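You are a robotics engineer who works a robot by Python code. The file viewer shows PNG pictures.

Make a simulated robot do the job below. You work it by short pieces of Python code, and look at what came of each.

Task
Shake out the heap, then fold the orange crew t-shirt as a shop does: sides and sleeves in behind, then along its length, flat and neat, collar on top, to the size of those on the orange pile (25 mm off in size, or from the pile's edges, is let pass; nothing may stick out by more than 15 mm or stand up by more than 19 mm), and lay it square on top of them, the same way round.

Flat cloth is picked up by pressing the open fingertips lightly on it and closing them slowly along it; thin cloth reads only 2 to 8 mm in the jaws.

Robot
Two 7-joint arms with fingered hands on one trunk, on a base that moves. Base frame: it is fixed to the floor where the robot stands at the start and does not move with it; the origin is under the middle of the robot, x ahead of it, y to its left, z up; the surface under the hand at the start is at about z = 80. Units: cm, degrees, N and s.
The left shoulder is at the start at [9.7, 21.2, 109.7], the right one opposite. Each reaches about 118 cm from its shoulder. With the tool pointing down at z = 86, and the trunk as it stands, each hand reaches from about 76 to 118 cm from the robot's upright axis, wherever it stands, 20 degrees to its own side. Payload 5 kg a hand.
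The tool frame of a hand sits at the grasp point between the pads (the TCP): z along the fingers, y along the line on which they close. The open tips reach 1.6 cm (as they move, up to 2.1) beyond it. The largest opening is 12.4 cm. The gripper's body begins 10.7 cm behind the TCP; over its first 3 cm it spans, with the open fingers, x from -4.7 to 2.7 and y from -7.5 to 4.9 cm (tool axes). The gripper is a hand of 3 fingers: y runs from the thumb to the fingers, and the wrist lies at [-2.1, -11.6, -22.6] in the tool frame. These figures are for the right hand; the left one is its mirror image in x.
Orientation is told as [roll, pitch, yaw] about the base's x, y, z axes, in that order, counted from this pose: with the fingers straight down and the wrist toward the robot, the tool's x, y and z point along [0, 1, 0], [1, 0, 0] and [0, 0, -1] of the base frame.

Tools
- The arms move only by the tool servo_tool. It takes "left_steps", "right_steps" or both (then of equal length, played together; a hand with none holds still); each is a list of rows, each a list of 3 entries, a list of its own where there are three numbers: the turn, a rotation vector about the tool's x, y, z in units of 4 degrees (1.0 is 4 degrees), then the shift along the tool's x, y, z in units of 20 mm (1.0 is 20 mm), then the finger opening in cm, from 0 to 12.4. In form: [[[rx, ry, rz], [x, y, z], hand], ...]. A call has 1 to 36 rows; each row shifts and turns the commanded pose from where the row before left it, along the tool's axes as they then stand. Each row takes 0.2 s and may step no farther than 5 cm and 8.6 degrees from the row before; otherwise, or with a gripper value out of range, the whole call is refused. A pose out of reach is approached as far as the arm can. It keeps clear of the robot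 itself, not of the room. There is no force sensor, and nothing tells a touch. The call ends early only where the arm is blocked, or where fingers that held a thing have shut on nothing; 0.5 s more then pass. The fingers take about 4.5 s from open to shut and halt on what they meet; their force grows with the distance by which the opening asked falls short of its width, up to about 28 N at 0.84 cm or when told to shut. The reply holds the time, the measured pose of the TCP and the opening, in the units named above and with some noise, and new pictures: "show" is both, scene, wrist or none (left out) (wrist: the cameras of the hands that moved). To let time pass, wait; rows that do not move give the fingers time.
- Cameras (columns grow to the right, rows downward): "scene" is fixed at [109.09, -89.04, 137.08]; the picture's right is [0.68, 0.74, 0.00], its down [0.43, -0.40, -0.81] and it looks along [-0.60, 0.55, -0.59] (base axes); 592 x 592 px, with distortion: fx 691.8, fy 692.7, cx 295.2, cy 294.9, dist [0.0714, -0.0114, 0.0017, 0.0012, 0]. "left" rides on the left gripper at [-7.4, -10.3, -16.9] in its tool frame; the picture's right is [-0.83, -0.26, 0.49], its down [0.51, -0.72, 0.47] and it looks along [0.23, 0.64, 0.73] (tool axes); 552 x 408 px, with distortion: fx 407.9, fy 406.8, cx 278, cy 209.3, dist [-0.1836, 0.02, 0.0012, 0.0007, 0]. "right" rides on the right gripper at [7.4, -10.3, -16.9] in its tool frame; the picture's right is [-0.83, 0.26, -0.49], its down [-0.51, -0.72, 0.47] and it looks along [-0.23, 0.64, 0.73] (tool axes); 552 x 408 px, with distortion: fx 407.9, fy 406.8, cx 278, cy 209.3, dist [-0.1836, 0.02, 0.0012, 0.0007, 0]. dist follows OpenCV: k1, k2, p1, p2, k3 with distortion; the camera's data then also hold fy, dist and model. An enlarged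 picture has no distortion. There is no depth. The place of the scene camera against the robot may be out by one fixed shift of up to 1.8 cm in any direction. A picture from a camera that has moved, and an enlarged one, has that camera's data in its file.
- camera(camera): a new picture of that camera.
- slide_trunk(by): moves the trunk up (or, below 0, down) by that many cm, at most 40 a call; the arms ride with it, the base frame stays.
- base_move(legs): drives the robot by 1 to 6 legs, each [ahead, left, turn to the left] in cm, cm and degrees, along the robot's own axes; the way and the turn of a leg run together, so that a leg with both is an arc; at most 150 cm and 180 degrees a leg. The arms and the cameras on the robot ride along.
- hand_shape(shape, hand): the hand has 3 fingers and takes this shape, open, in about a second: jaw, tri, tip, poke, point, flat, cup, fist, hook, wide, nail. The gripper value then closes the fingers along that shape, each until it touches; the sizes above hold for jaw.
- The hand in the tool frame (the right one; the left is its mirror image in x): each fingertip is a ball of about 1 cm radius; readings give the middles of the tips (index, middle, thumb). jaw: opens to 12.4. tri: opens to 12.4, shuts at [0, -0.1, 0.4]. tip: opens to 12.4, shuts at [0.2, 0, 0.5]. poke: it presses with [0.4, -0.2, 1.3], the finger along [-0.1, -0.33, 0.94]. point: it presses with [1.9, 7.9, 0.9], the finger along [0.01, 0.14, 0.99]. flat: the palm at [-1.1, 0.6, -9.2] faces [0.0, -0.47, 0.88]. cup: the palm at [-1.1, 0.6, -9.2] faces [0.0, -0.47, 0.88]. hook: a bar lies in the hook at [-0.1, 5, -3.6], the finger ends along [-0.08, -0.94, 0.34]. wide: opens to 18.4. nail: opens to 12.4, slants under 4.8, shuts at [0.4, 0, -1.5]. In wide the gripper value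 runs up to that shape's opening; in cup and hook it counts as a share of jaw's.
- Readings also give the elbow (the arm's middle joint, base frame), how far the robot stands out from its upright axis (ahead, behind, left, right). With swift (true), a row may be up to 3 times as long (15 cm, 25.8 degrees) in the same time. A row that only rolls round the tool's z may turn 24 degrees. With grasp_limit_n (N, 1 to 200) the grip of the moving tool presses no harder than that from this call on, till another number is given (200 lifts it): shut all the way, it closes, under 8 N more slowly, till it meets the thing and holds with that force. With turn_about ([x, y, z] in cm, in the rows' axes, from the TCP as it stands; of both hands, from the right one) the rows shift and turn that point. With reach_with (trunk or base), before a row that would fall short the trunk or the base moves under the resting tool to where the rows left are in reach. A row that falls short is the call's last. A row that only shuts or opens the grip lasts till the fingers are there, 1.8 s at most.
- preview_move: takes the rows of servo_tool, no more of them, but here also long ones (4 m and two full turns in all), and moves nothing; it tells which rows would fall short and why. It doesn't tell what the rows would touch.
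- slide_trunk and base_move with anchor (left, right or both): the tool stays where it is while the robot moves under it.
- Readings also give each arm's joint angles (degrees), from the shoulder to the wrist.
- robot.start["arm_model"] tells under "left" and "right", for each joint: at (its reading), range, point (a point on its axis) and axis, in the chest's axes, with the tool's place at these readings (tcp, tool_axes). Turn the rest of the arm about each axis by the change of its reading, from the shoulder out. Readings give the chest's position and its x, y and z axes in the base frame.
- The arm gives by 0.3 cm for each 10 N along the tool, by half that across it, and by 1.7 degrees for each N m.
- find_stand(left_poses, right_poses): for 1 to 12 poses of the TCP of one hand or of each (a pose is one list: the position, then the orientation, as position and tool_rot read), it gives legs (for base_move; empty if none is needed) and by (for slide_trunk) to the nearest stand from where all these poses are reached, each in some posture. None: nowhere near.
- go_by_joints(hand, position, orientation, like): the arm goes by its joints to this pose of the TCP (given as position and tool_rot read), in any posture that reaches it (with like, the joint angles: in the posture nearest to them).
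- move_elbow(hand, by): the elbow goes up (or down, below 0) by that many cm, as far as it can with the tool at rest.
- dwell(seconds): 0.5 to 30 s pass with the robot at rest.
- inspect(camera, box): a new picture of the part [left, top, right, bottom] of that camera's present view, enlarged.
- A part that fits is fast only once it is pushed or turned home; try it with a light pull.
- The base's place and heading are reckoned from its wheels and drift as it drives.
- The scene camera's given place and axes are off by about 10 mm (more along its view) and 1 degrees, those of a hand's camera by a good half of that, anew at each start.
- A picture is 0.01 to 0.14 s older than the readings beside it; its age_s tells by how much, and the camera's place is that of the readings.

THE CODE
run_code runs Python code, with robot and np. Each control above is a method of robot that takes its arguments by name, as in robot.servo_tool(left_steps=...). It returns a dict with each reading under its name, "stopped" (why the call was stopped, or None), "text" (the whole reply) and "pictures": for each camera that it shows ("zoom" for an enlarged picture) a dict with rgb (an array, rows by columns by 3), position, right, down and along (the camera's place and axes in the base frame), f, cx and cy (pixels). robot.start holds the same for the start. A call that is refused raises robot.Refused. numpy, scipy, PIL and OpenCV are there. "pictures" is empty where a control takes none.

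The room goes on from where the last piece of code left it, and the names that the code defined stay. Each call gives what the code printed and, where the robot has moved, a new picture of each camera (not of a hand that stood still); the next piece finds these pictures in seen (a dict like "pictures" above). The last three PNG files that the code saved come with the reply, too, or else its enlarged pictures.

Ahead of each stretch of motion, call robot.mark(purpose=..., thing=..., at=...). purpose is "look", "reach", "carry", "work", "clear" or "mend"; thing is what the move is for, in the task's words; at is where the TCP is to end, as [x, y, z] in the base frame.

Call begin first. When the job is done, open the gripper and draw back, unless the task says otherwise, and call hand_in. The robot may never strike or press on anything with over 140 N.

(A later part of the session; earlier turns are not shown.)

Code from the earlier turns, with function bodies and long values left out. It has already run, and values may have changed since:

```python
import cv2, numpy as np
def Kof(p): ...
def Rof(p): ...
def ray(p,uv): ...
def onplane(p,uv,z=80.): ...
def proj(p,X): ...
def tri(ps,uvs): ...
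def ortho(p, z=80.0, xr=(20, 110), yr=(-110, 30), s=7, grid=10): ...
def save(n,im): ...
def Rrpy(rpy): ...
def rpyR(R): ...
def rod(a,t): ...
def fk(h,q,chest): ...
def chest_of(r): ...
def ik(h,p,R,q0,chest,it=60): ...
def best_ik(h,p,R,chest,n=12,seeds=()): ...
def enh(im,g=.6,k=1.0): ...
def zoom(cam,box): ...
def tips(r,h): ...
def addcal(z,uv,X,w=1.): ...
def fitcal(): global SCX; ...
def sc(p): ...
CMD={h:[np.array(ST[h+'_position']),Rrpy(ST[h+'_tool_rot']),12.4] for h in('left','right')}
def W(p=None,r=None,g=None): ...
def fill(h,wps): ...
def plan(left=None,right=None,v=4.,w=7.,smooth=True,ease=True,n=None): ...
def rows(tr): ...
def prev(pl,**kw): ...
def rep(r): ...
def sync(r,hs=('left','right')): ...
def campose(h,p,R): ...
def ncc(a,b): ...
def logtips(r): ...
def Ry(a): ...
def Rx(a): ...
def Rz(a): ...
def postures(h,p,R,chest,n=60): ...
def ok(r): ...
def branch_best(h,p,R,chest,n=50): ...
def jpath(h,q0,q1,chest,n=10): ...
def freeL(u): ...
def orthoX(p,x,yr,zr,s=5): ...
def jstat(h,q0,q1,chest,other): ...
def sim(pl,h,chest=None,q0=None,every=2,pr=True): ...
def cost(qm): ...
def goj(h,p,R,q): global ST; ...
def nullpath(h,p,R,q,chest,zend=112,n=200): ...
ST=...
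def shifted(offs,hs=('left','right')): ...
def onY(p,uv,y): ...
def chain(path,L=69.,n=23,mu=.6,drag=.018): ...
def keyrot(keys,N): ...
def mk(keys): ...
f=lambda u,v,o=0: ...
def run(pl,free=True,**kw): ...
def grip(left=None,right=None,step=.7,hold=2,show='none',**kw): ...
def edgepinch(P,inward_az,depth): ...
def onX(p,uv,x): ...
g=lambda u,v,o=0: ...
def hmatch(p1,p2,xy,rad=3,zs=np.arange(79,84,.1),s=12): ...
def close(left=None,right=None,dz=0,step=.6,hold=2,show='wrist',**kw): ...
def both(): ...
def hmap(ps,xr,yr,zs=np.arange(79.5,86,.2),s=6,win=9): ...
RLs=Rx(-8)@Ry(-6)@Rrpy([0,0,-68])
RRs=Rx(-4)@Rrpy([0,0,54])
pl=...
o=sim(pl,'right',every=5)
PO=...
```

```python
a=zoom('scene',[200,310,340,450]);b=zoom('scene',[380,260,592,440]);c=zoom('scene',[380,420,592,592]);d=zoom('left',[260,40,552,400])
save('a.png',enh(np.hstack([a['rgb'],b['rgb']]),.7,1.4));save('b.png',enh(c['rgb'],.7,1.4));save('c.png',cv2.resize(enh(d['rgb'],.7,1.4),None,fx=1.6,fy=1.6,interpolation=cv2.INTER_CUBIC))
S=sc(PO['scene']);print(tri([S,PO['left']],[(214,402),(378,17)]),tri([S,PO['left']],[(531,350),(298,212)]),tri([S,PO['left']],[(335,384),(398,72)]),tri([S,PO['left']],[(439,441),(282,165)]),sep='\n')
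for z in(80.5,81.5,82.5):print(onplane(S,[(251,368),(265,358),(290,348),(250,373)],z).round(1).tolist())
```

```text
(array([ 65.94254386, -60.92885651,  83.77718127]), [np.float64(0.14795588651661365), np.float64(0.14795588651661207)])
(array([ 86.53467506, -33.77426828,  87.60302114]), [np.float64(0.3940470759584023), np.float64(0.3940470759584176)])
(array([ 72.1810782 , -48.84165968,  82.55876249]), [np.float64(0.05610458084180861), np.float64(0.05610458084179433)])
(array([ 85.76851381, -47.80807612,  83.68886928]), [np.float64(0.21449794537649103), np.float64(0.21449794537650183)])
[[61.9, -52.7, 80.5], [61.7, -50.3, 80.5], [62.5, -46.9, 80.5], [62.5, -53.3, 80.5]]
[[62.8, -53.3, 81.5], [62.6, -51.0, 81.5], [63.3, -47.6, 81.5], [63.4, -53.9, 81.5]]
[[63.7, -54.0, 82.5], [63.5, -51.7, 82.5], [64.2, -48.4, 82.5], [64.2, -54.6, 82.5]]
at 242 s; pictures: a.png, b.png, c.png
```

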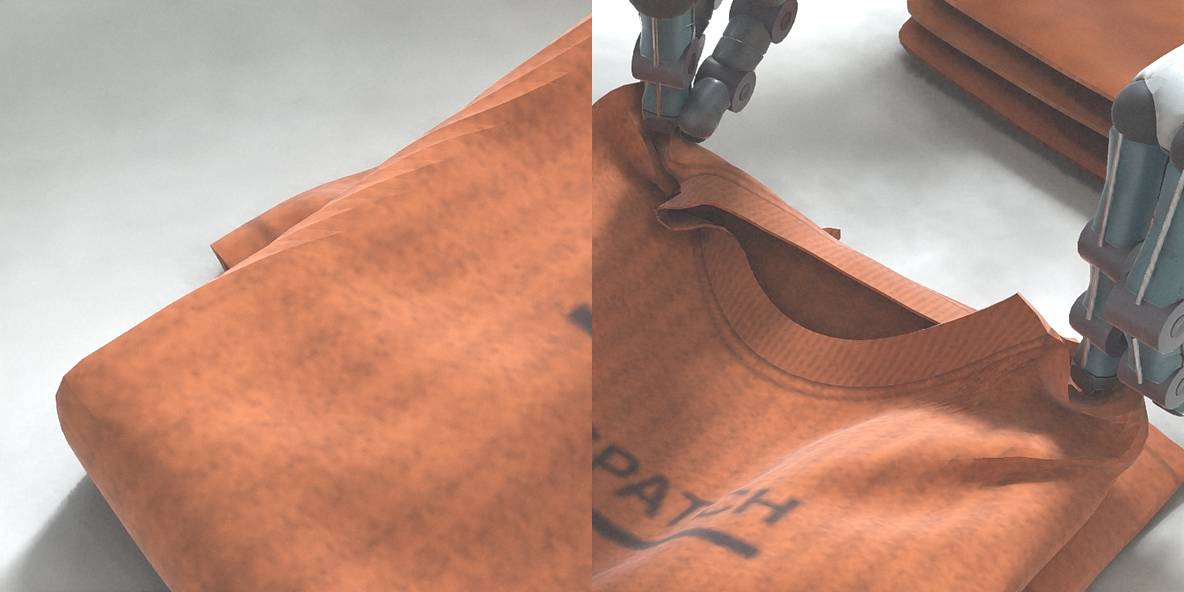

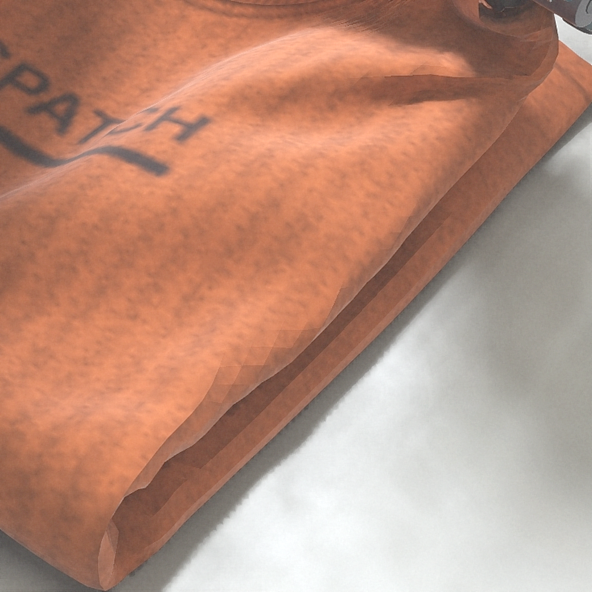

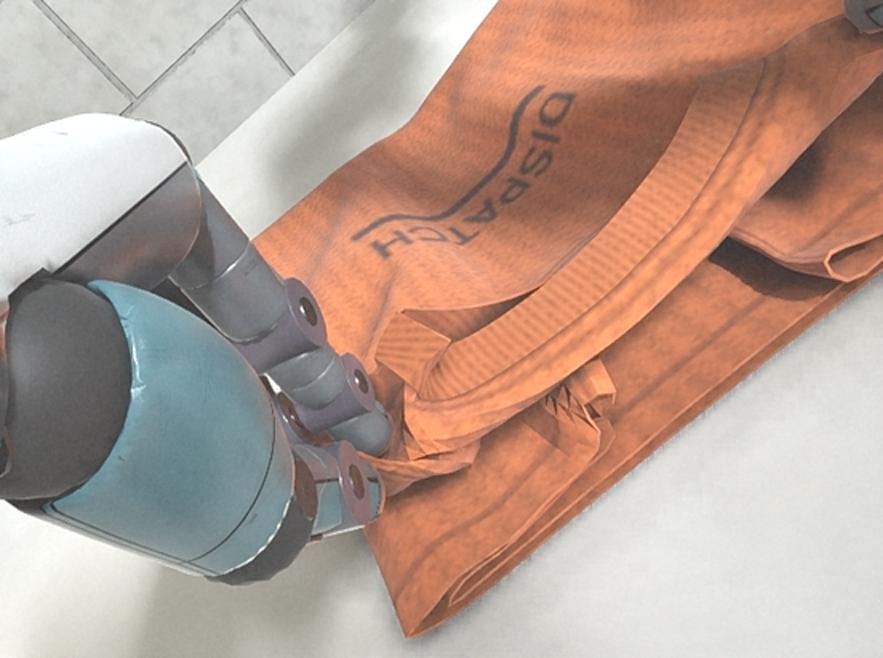

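```python
pl=plan(left=[W([90.8,-38,92.5],Rx(-17)@Rrpy([0,0,-100])),W([91,-47,100.5],Rx(-18)@Rrpy([0,0,-95])),W([91.2,-56,107.5],Rx(-18)@Rrpy([0,0,-90]))],
        right=[W([68.3,-38,92.5],Rx(-11)@Rrpy([0,0,97])),W([68.6,-47,100.5],Rx(-8)@Rrpy([0,0,92])),W([68.9,-56,107.5],Rx(-5)@Rrpy([0,0,86]))],v=3,w=5)
print(proj(campose('left',*pl['left'][-1][:2]),[[70,-56,90],[80,-56,90],[88,-56,90],[66,-56,84],[80,-56,100]]).round().tolist())
if ok(prev(pl)):
    robot.mark(purpose='mend',thing='near sleeve of the orange t-shirt, which swung out of the fold',at=[68.9,-56,107.5])
    r=run(pl,show='both');PP=r['pictures']
    save('a.png',cv2.resize(enh(zoom('left',[250,100,552,408])['rgb'],.7,1.4),None,fx=1.6,fy=1.6,interpolation=cv2.INTER_CUBIC));save('b.png',enh(zoom('right',[60,200,400,408])['rgb'],.7,1.4))
```

```text
[[637.0, 281.0], [529.0, 351.0], [433.0, 400.0], [-1000.0, -1000.0], [503.0, 273.0]]
rows 11 | every row is in reach
left fingertips at the last pose, as now bent (base frame): [[90.0, -56.7, 107.2], [92.5, -55.6, 107.4], [91.1, -55.1, 106.9]]
right fingertips at the last pose, as now bent (base frame): [[67.8, -54.7, 107.0], [70.4, -56.1, 107.3], [68.9, -56.2, 107.3]]
t 245.1 stopped None base [13.86, -34.19, -20.5] chest [17.56, -35.81, 130.28]
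  left [91.0, -55.99, 107.63] [0.2, -18.3, -90.5] gap 0.0 q [95.7, 44.1, -71.2, 90.4, 107.4, -48.9, -36.0] elb [70.79, -0.09, 120.5]
  right [68.92, -55.87, 107.63] [-0.6, 5.0, 86.1] gap 0.0 q [88.6, 35.0, -58.6, 109.6, 96.5, -86.4, -36.6] elb [39.28, -92.99, 115.2]
at 246 s; pictures: scene, right, left, a.png, b.png
```

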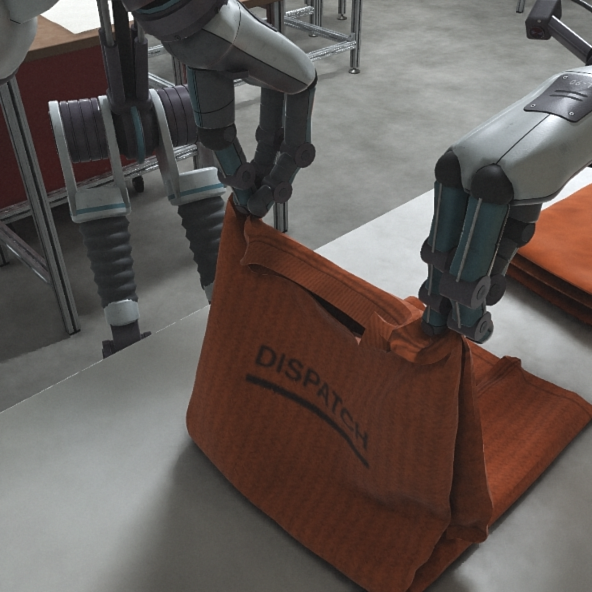

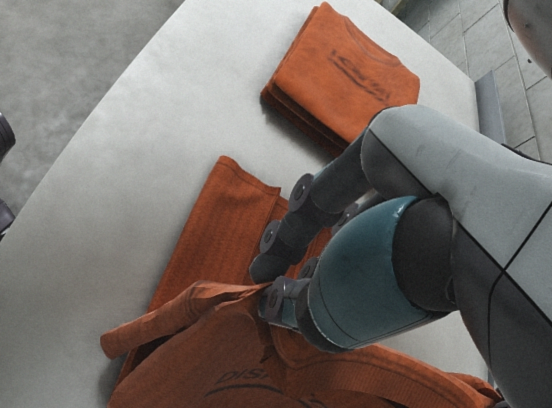

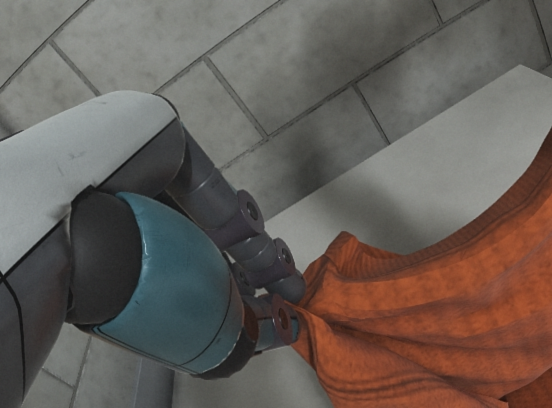

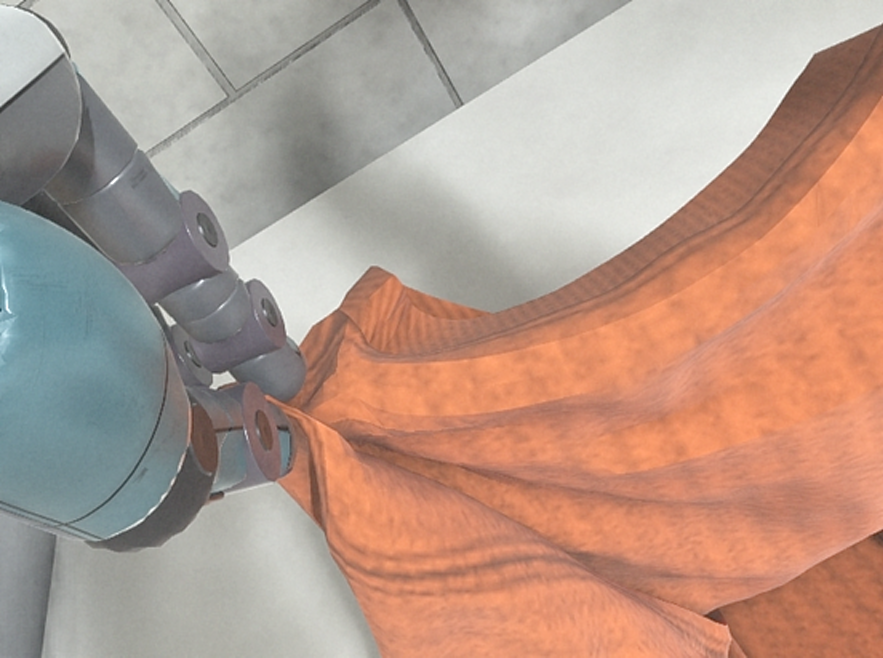

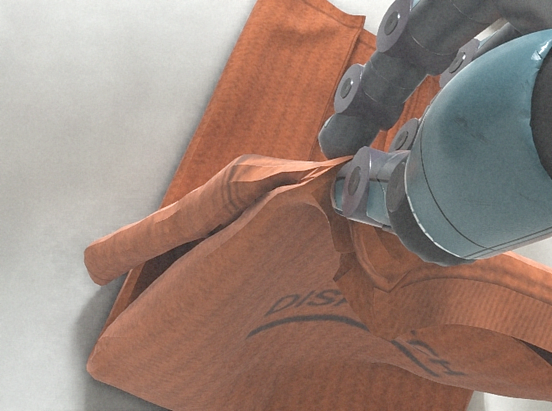

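```python
pl=plan(left=[W([92.6,-56.5,108.5],Rx(-14)@Ry(4)@Rrpy([0,0,-68]))],right=[W([70.4,-56.5,108.8],Ry(-18)@Rx(-4)@Rrpy([0,0,28]))],v=3,w=7.5)
o=sim(pl,'right',chest_of(ST),every=3)
if ok(prev(pl)):
    r=run(pl,show='both');PP=r['pictures']
    save('b.png',enh(zoom('right',[60,200,400,408])['rgb'],.7,1.4))
```

```text
0 [ 69. -56. 108.] [ 89.  35. -59. 110.  96. -86. -37.] e 0.0 elb [ 39. -93. 115.]
3 [ 69. -56. 108.] [ 86.  40. -57. 118.  85. -76. -20.] e 0.0 elb [ 35. -95. 114.]
6 [ 70. -56. 108.] [ 82.  44. -56. 127.  64. -70.   5.] e 0.0 elb [ 32. -97. 113.]
9 [ 70. -56. 109.] [ 78.  43. -55. 134.  44. -74.  27.] e 0.0 elb [ 31. -96. 111.]
rows 9 | every row is in reach
left fingertips at the last pose, as now bent (base frame): [[91.9, -57.5, 108.2], [93.8, -55.5, 108.1], [92.3, -55.6, 107.9]]
right fingertips at the last pose, as now bent (base frame): [[71.0, -54.9, 108.3], [71.0, -57.9, 108.8], [70.2, -56.7, 108.4]]
t 250.4 stopped None base [13.86, -34.19, -20.5] chest [17.52, -35.81, 130.36]
  left [92.6, -56.5, 108.47] [-8.9, -11.3, -67.2] gap 0.0 q [101.4, 43.8, -77.5, 92.0, 92.3, -47.3, -0.9] elb [71.49, -0.61, 123.9]
  right [70.34, -56.51, 108.74] [-11.9, -14.0, 28.7] gap 0.0 q [77.2, 42.6, -54.4, 133.6, 43.8, -74.2, 26.1] elb [31.19, -95.81, 110.41]
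at 250 s; pictures: scene, right, left, b.png
```

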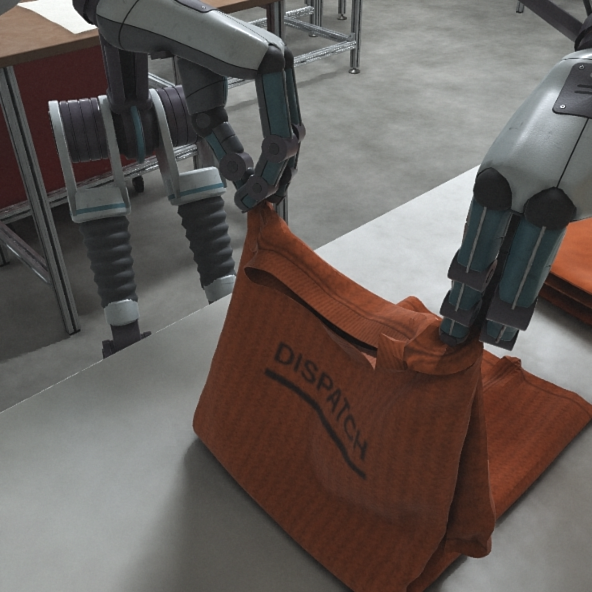

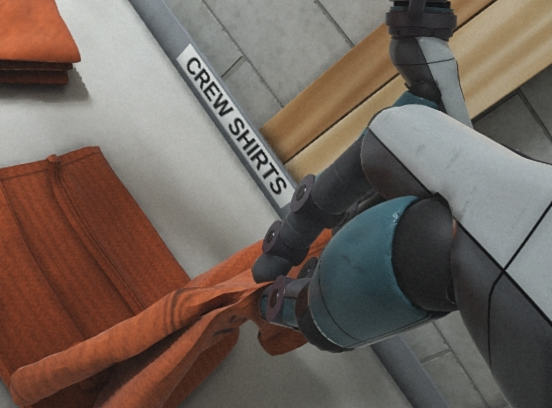

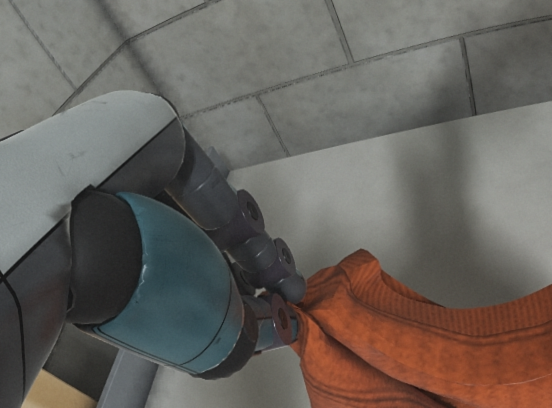

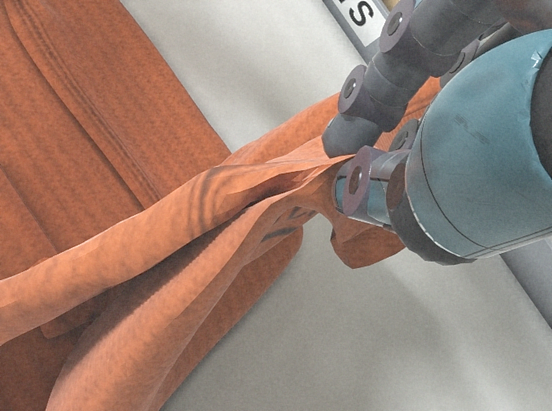

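```python
def onsphere(p,uv,c,d):
    r=ray(p,uv)[0];o=np.array(p['position'])-c;b=o@r;t=-b+np.sqrt(b*b-(o@o-d*d));return np.array(p['position'])+t*r
for d in(20,22,24):print(d,onsphere(PP['right'],(12,388),CMD['right'][0],d).round(1),onsphere(PP['right'],(22,403),CMD['right'][0],d).round(1))
S=sc(PP['scene'])
for x in(88,90,92,94):print(x,onX(S,[(488,556),(496,520)],x).round(1).tolist())
save('a.png',enh(zoom('scene',[390,320,560,592])['rgb'],.7,1.4))
print(onplane(S,[(194,427),(355,590),(590,408),(413,298)],80.8).round(1))
```

```text
20 [ 63.1 -52.1  90.6] [ 63.2 -53.3  90.3]
22 [ 63.9 -51.9  88.2] [ 64.  -53.2  87.9]
24 [ 64.6 -51.8  85.9] [ 64.7 -53.2  85.6]
88 [[88.0, -35.6, 54.3], [88.0, -35.9, 62.3]]
90 [[90.0, -40.4, 61.7], [90.0, -40.7, 68.9]]
92 [[92.0, -45.2, 69.0], [92.0, -45.4, 75.5]]
94 [[94.0, -49.9, 76.3], [94.0, -50.2, 82.1]]
[[ 65.1 -63.2  80.8]
 [ 89.5 -63.9  80.8]
 [ 92.2 -29.7  80.8]
 [ 66.5 -28.3  80.8]]
at 251 s; pictures: a.png
```

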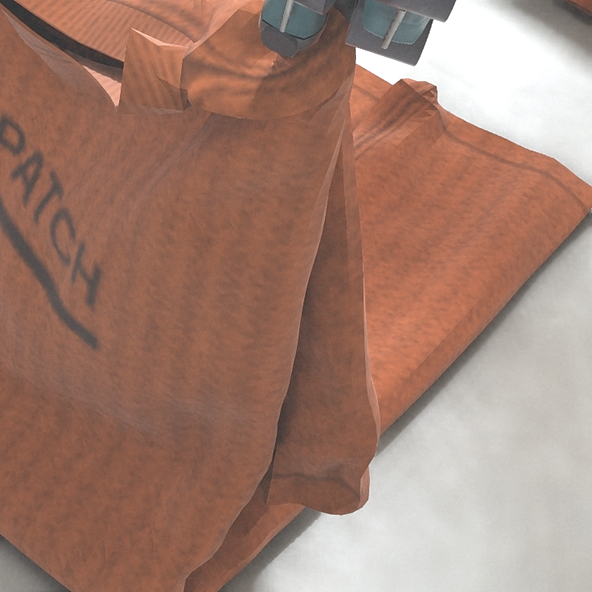

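```python
pl=plan(left=[W([92,-66,106.5],Rx(-12)@Ry(-2)@Rrpy([0,0,-68])),W([91.9,-79,98.5],Rx(-9)@Ry(-5)@Rrpy([0,0,-68])),W([91.9,-90,89.5],RLs)],
        right=[W([69.8,-66,106.5],Ry(-10)@Rx(-4)@Rrpy([0,0,36])),W([69.6,-79.5,98.5],Ry(-4)@Rx(-4)@Rrpy([0,0,46])),W([69.5,-90.8,89.5],RRs)],v=3,w=5)
if ok(prev(pl)):
    robot.mark(purpose='mend',thing='lay the collar end of the orange t-shirt back down',at=[69.5,-91,83])
    r=run(pl,show='both');save('a.png',both())
```

```text
rows 14 | every row is in reach
left fingertips at the last pose, as now bent (base frame): [[91.2, -91.0, 89.0], [93.1, -89.0, 89.4], [91.6, -89.0, 88.9]]
right fingertips at the last pose, as now bent (base frame): [[69.5, -89.3, 89.1], [70.7, -92.0, 89.5], [69.5, -91.1, 89.6]]
t 254.5 stopped None base [13.86, -34.19, -20.5] chest [17.48, -35.79, 130.39]
  left [91.81, -89.93, 89.51] [2.7, -9.8, -67.9] gap 0.0 q [96.0, 0.5, -87.3, 49.4, 70.2, -35.2, 4.8] elb [68.79, -35.6, 116.9]
  right [69.66, -90.89, 89.74] [-2.6, 3.3, 53.7] gap 0.0 q [71.8, 57.2, -53.5, 89.9, 94.6, -67.9, -53.9] elb [20.2, -100.59, 113.19]
at 255 s; pictures: scene, right, left, a.png
```

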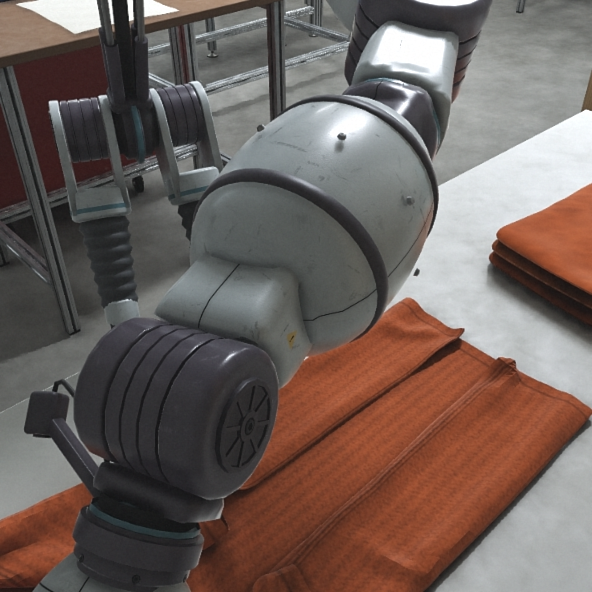

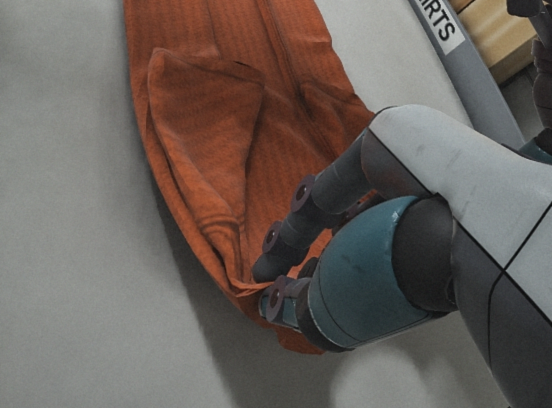

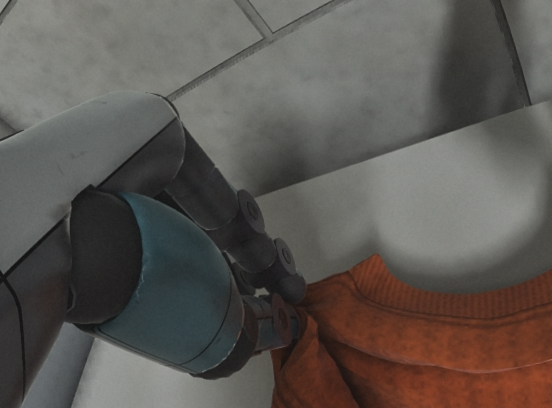

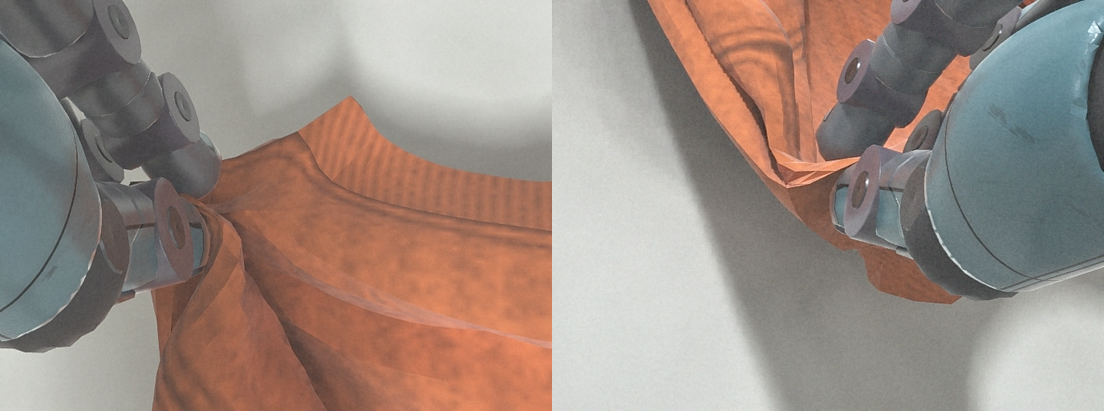

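```python
print(CMD)
ps=robot.camera(camera='scene')['pictures']['scene']
pl_=robot.camera(camera='left')['pictures']['left']
pr_=robot.camera(camera='right')['pictures']['right']
save('a.png',ps['rgb']);save('b.png',pl_['rgb']);save('c.png',pr_['rgb'])
```

```text
{'left': [array([ 91.81, -89.93,  89.51]), array([[ 0.92248352,  0.37073436,  0.10761133],
       [ 0.38323548, -0.91300863, -0.13980631],
       [ 0.04641907,  0.1702095 , -0.98431397]]), np.float64(0.0)], 'right': [array([ 69.66, -90.89,  89.74]), array([[-0.80664455,  0.59103151,  0.00251573],
       [ 0.58929924,  0.80459191, -0.07320021],
       [-0.04528777, -0.05756403, -0.99731409]]), np.float64(0.0)]}
at 255 s; pictures: a.png, b.png, c.png
```

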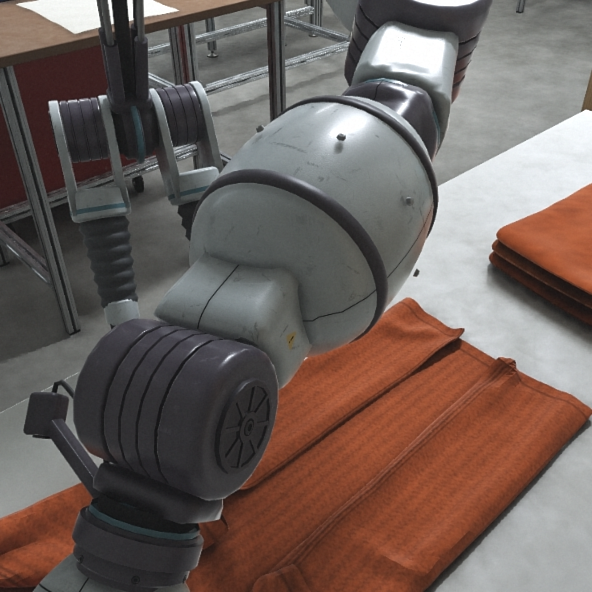

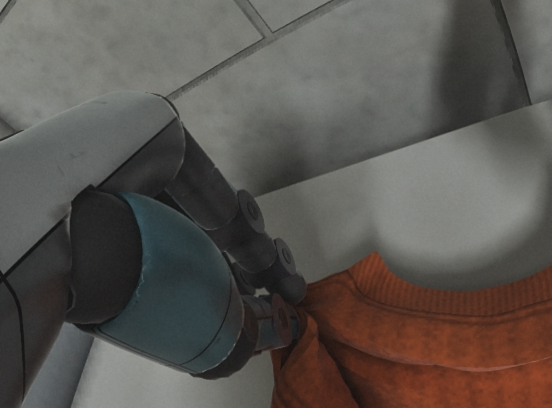

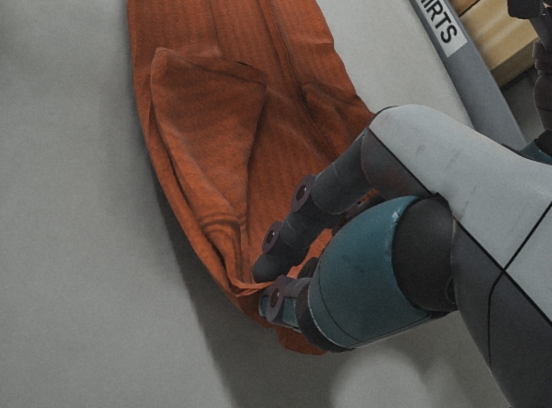

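```python
RLs=CMD['left'][1].copy();RRs=CMD['right'][1].copy()
robot.mark(purpose='mend',thing='orange crew t-shirt (lay the collar end back flat)',at=[91.8,-91.0,83.0])
pl=plan(left=[W([91.9,-92.0,87.3],RLs,0),W([91.9,-90.8,83.2],RLs,0)],right=[W([69.6,-92.8,87.0],RRs,0),W([69.6,-91.6,82.8],RRs,0)],v=1.6)
if ok(prev(pl)):
    r=run(pl,free=False,show='both');ST=r;rep(r)
    save('a.png',r['pictures']['left']['rgb']);save('b.png',r['pictures']['right']['rgb'])
```

```text
rows 6 | every row is in reach
left fingertips at the last pose, as now bent (base frame): [[91.3, -91.9, 82.7], [93.1, -89.8, 83.1], [91.7, -89.9, 82.6]]
right fingertips at the last pose, as now bent (base frame): [[69.4, -90.0, 82.2], [70.7, -92.6, 82.6], [69.4, -91.8, 82.6]]
t 256.8 stopped None base [13.86, -34.19, -20.5] chest [17.5, -35.78, 130.33]
  left [91.83, -90.8, 83.26] [2.7, -9.9, -67.8] gap 0.0 q [92.2, -3.7, -87.8, 40.6, 73.1, -30.7, -1.6] elb [66.39, -38.5, 113.89]
  right [69.55, -91.63, 82.86] [-2.7, 3.5, 54.1] gap 0.0 q [67.8, 55.0, -53.9, 85.2, 93.6, -64.5, -59.2] elb [20.4, -99.5, 110.5]
t 256.8 stopped None base [13.86, -34.19, -20.5] chest [17.5, -35.78, 130.33]
  left [91.83, -90.8, 83.26] [2.7, -9.9, -67.8] gap 0.0 q [92.2, -3.7, -87.8, 40.6, 73.1, -30.7, -1.6] elb [66.39, -38.5, 113.89]
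  right [69.55, -91.63, 82.86] [-2.7, 3.5, 54.1] gap 0.0 q [67.8, 55.0, -53.9, 85.2, 93.6, -64.5, -59.2] elb [20.4, -99.5, 110.5]
at 257 s; pictures: scene, right, left, a.png, b.png
```

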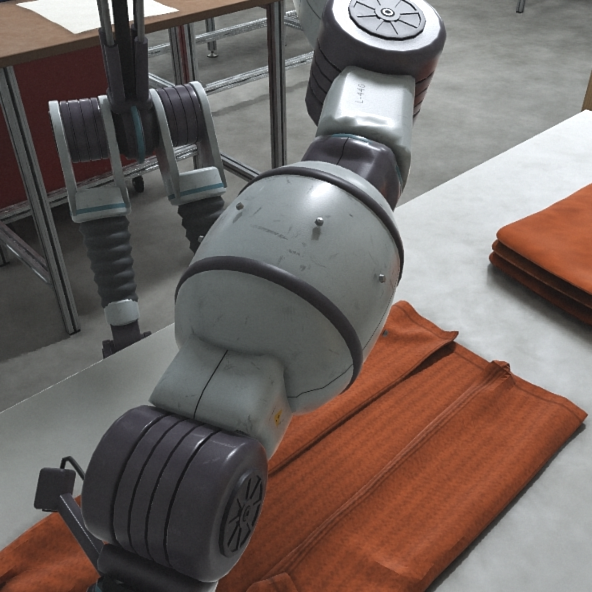

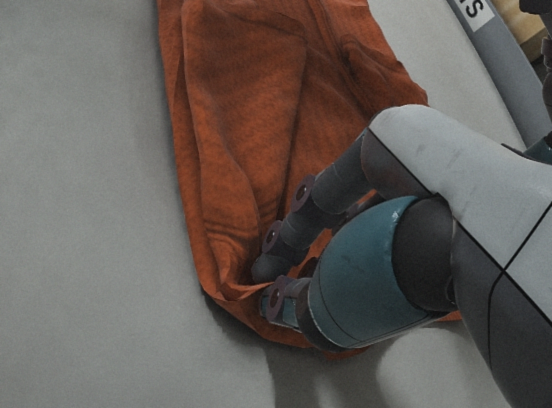

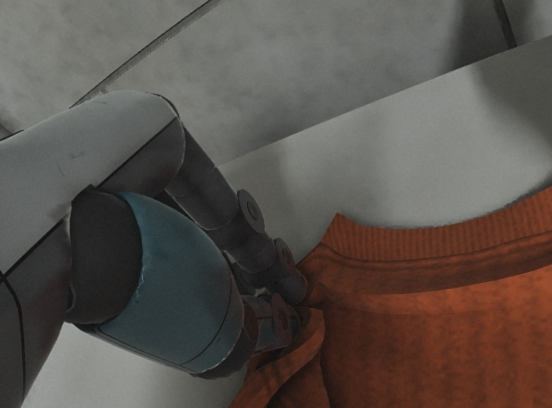

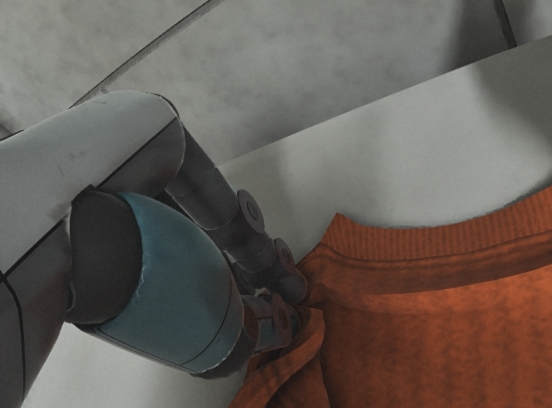

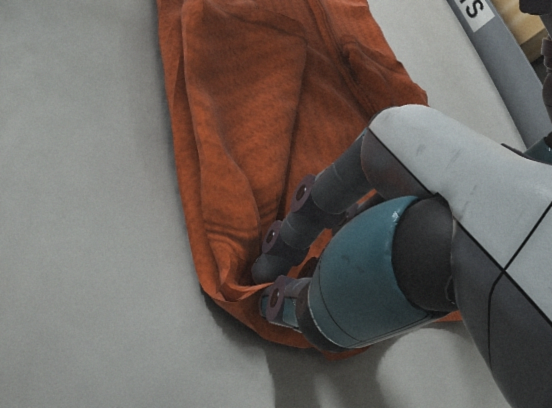

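```python
robot.mark(purpose='clear',thing='orange crew t-shirt',at=[91.9,-91.3,88.0])
pl=plan(left=[W([91.9,-91.3,82.9],RLs,0)],right=[W([69.5,-92.1,82.5],RRs,0)],v=1.)
r=run(pl,free=False,quiet=True)
r=grip(left=2.4,right=2.4,step=.8,hold=2,quiet=True)
pl=plan(left=[W([91.9,-91.3,87.5],RLs,2.4),W([91.5,-80,97],RLs,3)],right=[W([69.5,-92.1,87.1],RRs,2.4),W([68,-82,97],RRs,3)],v=3)
if ok(prev(pl)):
    r=run(pl,show='both');ST=r
    PL=r['pictures']['left'];PR=r['pictures']['right'];PS=sc(r['pictures']['scene'])
    save('a.png',np.vstack([enh(ortho(PR,80.8,(58,102),(-102,-22),10),.7,1.5),enh(ortho(PL,80.8,(58,102),(-102,-22),10),.7,1.5)]))
```

```text
rows 9 | every row is in reach
left fingertips at the last pose, as now bent (base frame): [[91.7, -82.4, 96.9], [93.9, -81.5, 97.0], [90.7, -77.9, 96.3]]
right fingertips at the last pose, as now bent (base frame): [[68.6, -79.8, 96.3], [70.4, -81.2, 96.4], [66.6, -83.9, 96.7]]
t 262.3 stopped None base [13.86, -34.19, -20.5] chest [17.52, -35.81, 130.33]
  left [91.5, -80.05, 97.04] [2.8, -10.0, -67.9] gap 2.88 q [100.9, 16.2, -88.0, 72.7, 66.7, -40.4, 15.1] elb [73.29, -23.41, 121.0]
  right [67.91, -81.98, 96.95] [-2.7, 3.5, 54.1] gap 2.81 q [75.0, 58.6, -53.5, 104.3, 91.5, -69.8, -38.9] elb [20.0, -101.31, 114.91]
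at 262 s; pictures: scene, right, left, a.png
```

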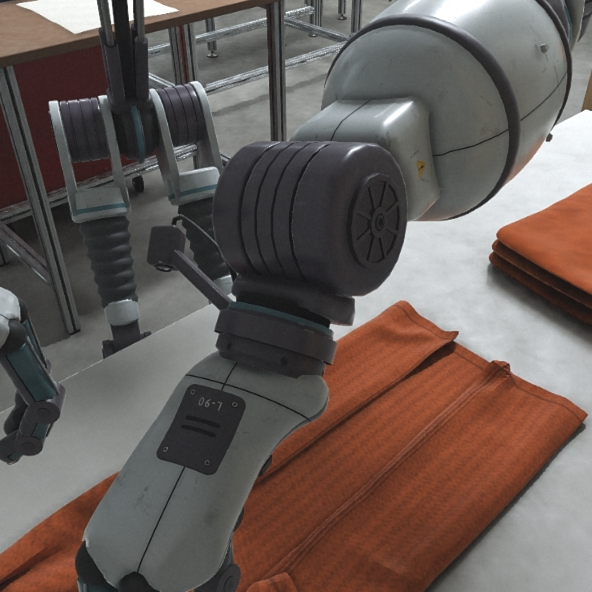

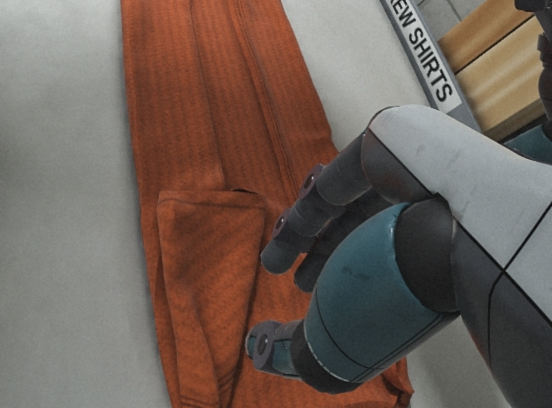

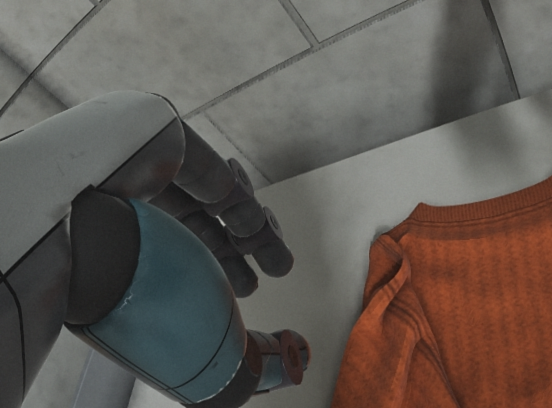

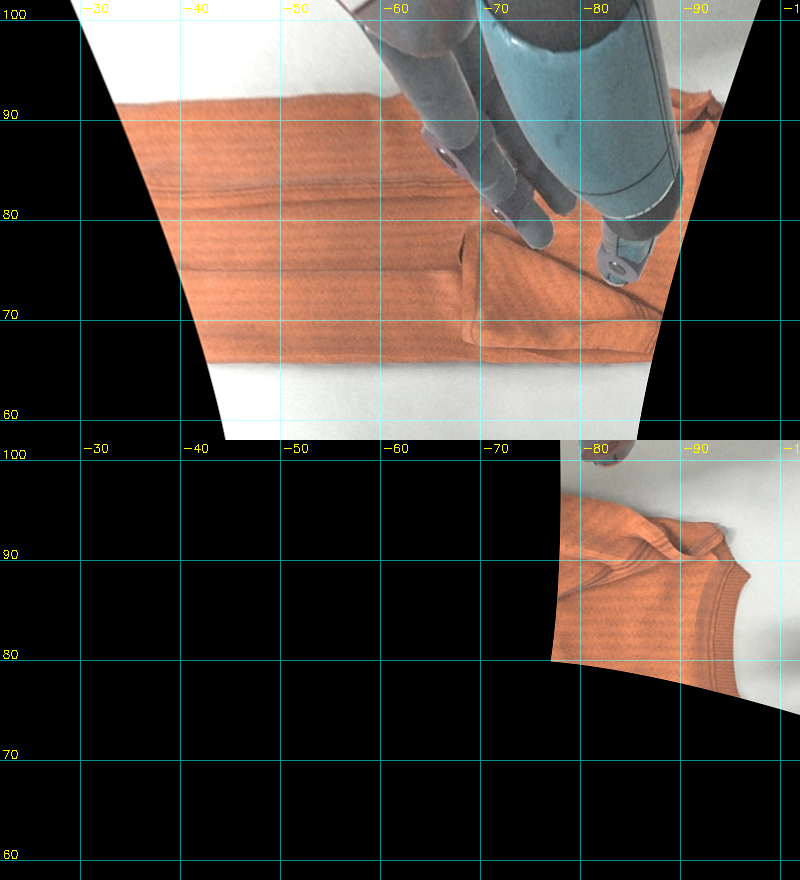

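```python
robot.mark(purpose='reach',thing='far sleeve cuff of the orange t-shirt',at=[96,-63,96])
RLv=Rz(8)@RLs
pl=plan(left=[W([96,-62,96],RLv,3)],v=3.5)
if ok(prev(pl)):
    r=run(pl,show='both');ST=r
    PL2=r['pictures']['left'];PS=sc(r['pictures']['scene'])
    save('a.png',np.vstack([enh(ortho(PL2,80.8,(60,106),(-102,-42),12,5),.7,1.5)]))
```

```text
rows 6 | every row is in reach
left fingertips at the last pose, as now bent (base frame): [[96.6, -64.5, 95.9], [98.7, -63.3, 96.0], [94.9, -59.8, 95.3]]
t 263.9 stopped None base [13.86, -34.2, -20.5] chest [17.5, -35.83, 130.39]
  left [96.0, -61.99, 95.97] [2.5, -9.5, -60.0] gap 2.88 q [99.4, 35.3, -87.9, 87.3, 63.0, -40.4, 20.6] elb [72.9, -7.4, 121.1]
  right [67.91, -82.03, 96.98] [-2.6, 3.4, 54.1] gap 2.81 q [74.9, 58.5, -53.4, 104.1, 91.6, -69.8, -39.0] elb [20.0, -101.3, 115.0]
at 264 s; pictures: scene, left, a.png
```

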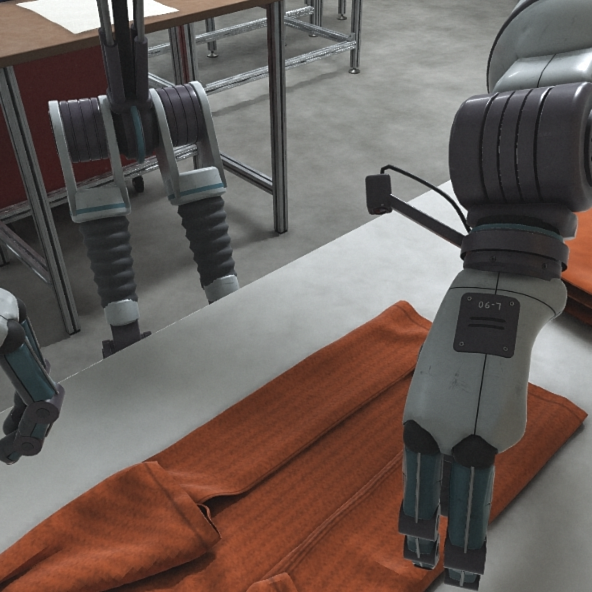

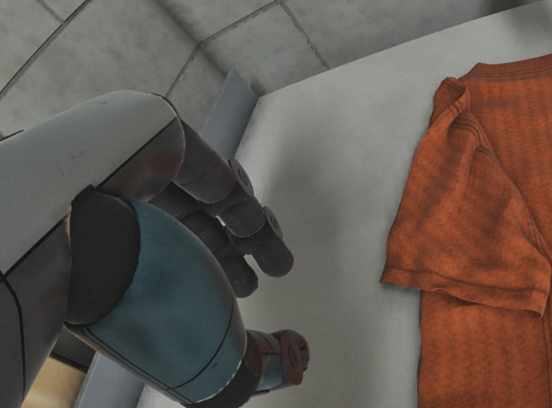

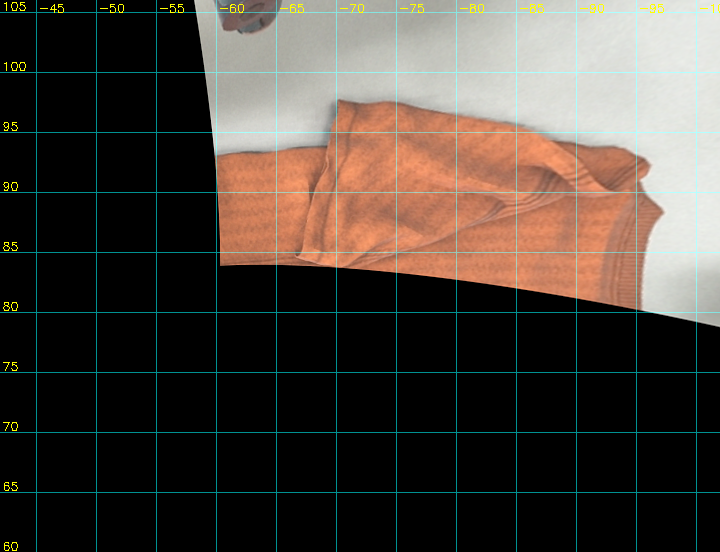

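```python
zs=sc(zoom('scene',[100,420,260,580]));zr=zoom('right',[130,160,290,320]);zl=zoom('left',[350,200,510,360])
save('a.png',enh(zs['rgb'],.7,1.3));save('b.png',enh(zr['rgb'],.7,1.5));save('c.png',enh(zl['rgb'],.7,1.5))
print(zs['rgb'].shape,zr['rgb'].shape,zl['rgb'].shape)
print(tri([PS,PR],[[157,463],[160,191]]) if True else '')
```

```text
(592, 592, 3) (411, 552, 3) (411, 552, 3)
(array([ 67.47571716, -69.12749604,  82.10693722]), [np.float64(0.12411239293365482), np.float64(0.12411239293367028)])
at 264 s; pictures: a.png, b.png, c.png
```

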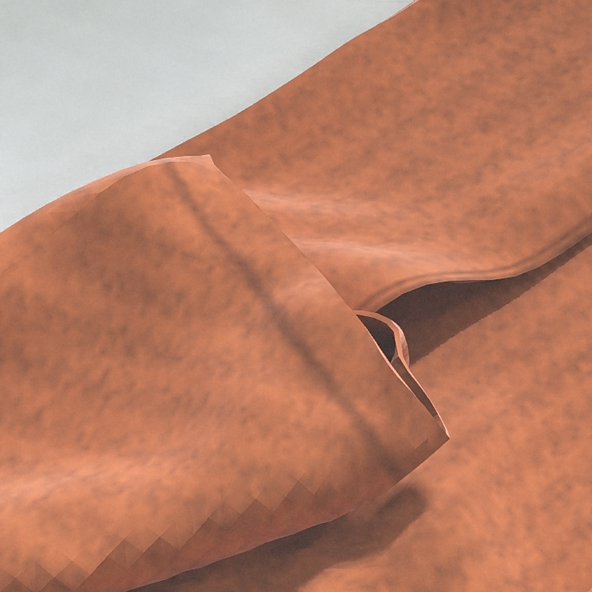

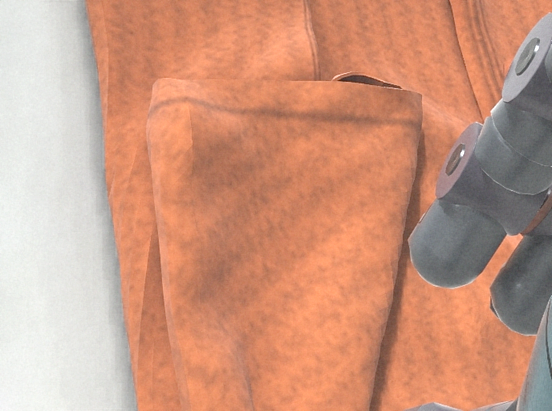

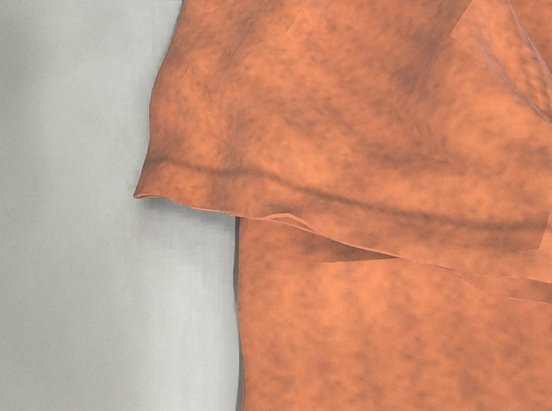

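```python
RRn=Rrpy([0,0,15])
robot.mark(purpose='reach',thing='near sleeve cuff of the orange t-shirt',at=[70,-71.3,82.4])
pl=plan(right=[W([70,-71.6,87],RRn,3.0),W([70,-71.4,82.4],RRn,3.0)],v=3)
print(sim(pl,'right',chest_of(ST),3))
if ok(prev(pl)):
    r=run(pl,free=False,show='both');ST=r;print(tips(r,'right'))
    save('a.png',enh(zoom('right',[130,200,390,400])['rgb'],.7,1.4))
```

```text
Traceback (most recent call last):
  File "code111", line 4, in <module>
    print(sim(pl,'right',chest_of(ST),3))
          ~~~^^^^^^^^^^^^^^^^^^^^^^^^^^^
  File "code41", line 5, in sim
    q,e,pts=ik(h,p,R,q,chest or CH);out.append((q,e,pts))
            ~~^^^^^^^^^^^^^^^^^^^^^
  File "code4", line 25, in ik
    pp,RR,pts,axs=fk(h,q,chest)
                  ~~^^^^^^^^^^^
  File "code4", line 14, in fk
    Ri=rod(a,np.radians(q[i]-m['at'][i]))
                        ~^^^
IndexError: too many indices for array: array is 0-dimensional, but 1 were indexed
at 264 s; pictures: none, as the robot has not moved
```

```python
pl=plan(right=[W([70,-71.6,87],RRn,3.0),W([70,-71.4,82.4],RRn,3.0)],v=3)
o=sim(pl,'right',chest_of(ST),every=3)
if ok(prev(pl)) and min(x[2][3][1] for x in o)>-107:
    r=run(pl,free=False,show='both');print(tips(r,'right'))
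    save('a.png',enh(zoom('right',[130,200,390,400])['rgb'],.7,1.4))
```

```text
0 [ 68. -82.  97.] [ 75.  58. -53. 104.  91. -70. -39.] e 0.0 elb [  20. -101.  115.]
3 [ 69. -75.  93.] [ 72.  56. -57. 112.  74. -61.  -9.] e 0.0 elb [  21. -100.  112.]
6 [ 70. -72.  87.] [ 65.  53. -58. 115.  50. -59.  21.] e 0.0 elb [ 21. -98. 108.]
8 [ 70. -71.  82.] [ 62.  52. -59. 112.  47. -56.  21.] e 0.0 elb [ 20. -97. 106.]
rows 8 | every row is in reach
right fingertips at the last pose, as now bent (base frame): [[72.1, -70.0, 81.9], [72.7, -72.3, 81.9], [67.6, -72.2, 82.0]]
t 265.9 stopped None base [13.86, -34.19, -20.5] chest [17.52, -35.82, 130.31]
  left [96.01, -61.96, 96.02] [2.6, -9.4, -60.0] gap 2.88 q [99.6, 35.3, -87.9, 87.4, 63.1, -40.6, 20.6] elb [73.0, -7.41, 121.1]
  right [69.99, -71.44, 82.47] [0.1, 0.0, 14.9] gap 2.81 q [61.3, 51.4, -58.3, 112.6, 47.1, -56.0, 20.6] elb [20.21, -97.22, 105.9]
[[ 72.11300014 -70.04623203  81.89139715]
 [ 72.65672086 -72.32302718  81.91731303]
 [ 67.56157348 -72.23035701  82.09975622]]
at 266 s; pictures: scene, right, a.png
```

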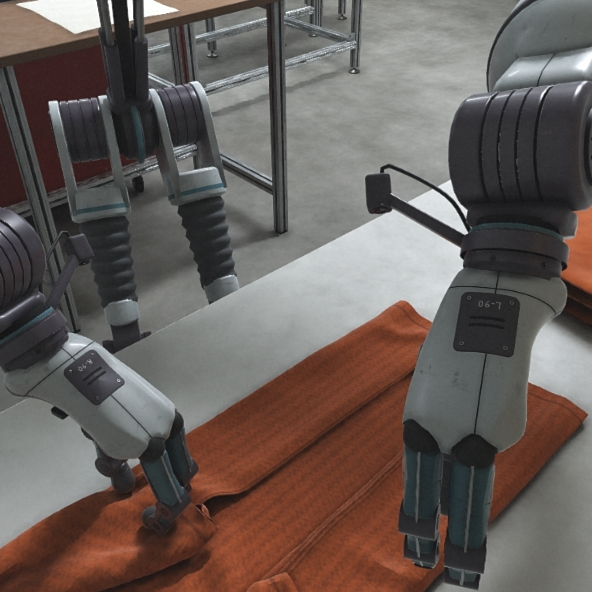

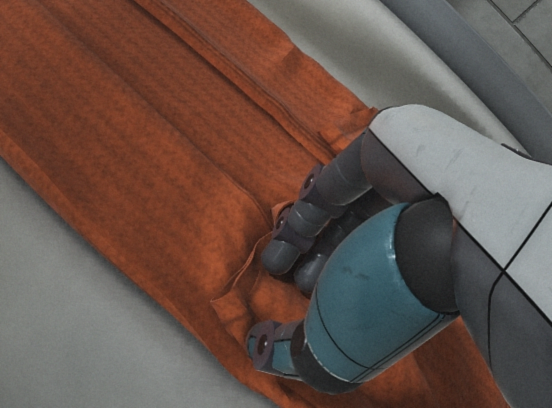

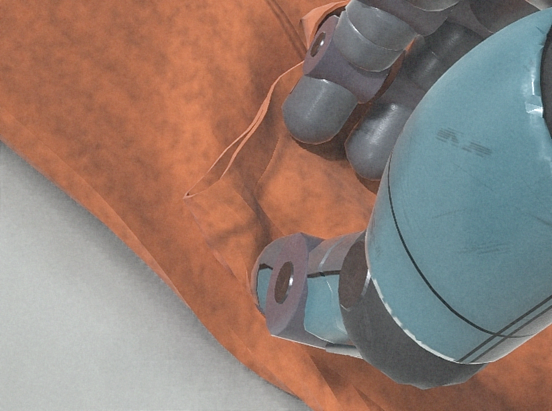

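```python
robot.mark(purpose='work',thing='near sleeve of the orange t-shirt (fold it in)',at=[84,-78.6,83])
r=close(right=[0,0,0.1],show='none',quiet=True)
pl=plan(right=[W([71.6,-72.1,86.3],RRn,0)],v=2)
r=run(pl,free=False,show='both')
save('a.png',enh(zoom('right',[130,200,390,400])['rgb'],.7,1.4));save('b.png',enh(zoom('scene',[60,400,260,592])['rgb'],.7,1.3))
```

```text
t 269.1 stopped None base [13.86, -34.19, -20.5] chest [17.55, -35.83, 130.28]
  left [96.01, -61.96, 95.97] [2.6, -9.4, -60.0] gap 2.88 q [99.7, 35.3, -87.9, 87.4, 63.1, -40.7, 20.6] elb [73.0, -7.41, 121.1]
  right [71.54, -72.14, 86.39] [0.1, 0.0, 14.9] gap 0.5 q [65.3, 51.4, -57.8, 112.6, 50.8, -58.8, 19.8] elb [21.72, -97.81, 107.51]
at 269 s; pictures: scene, right, a.png, b.png
```

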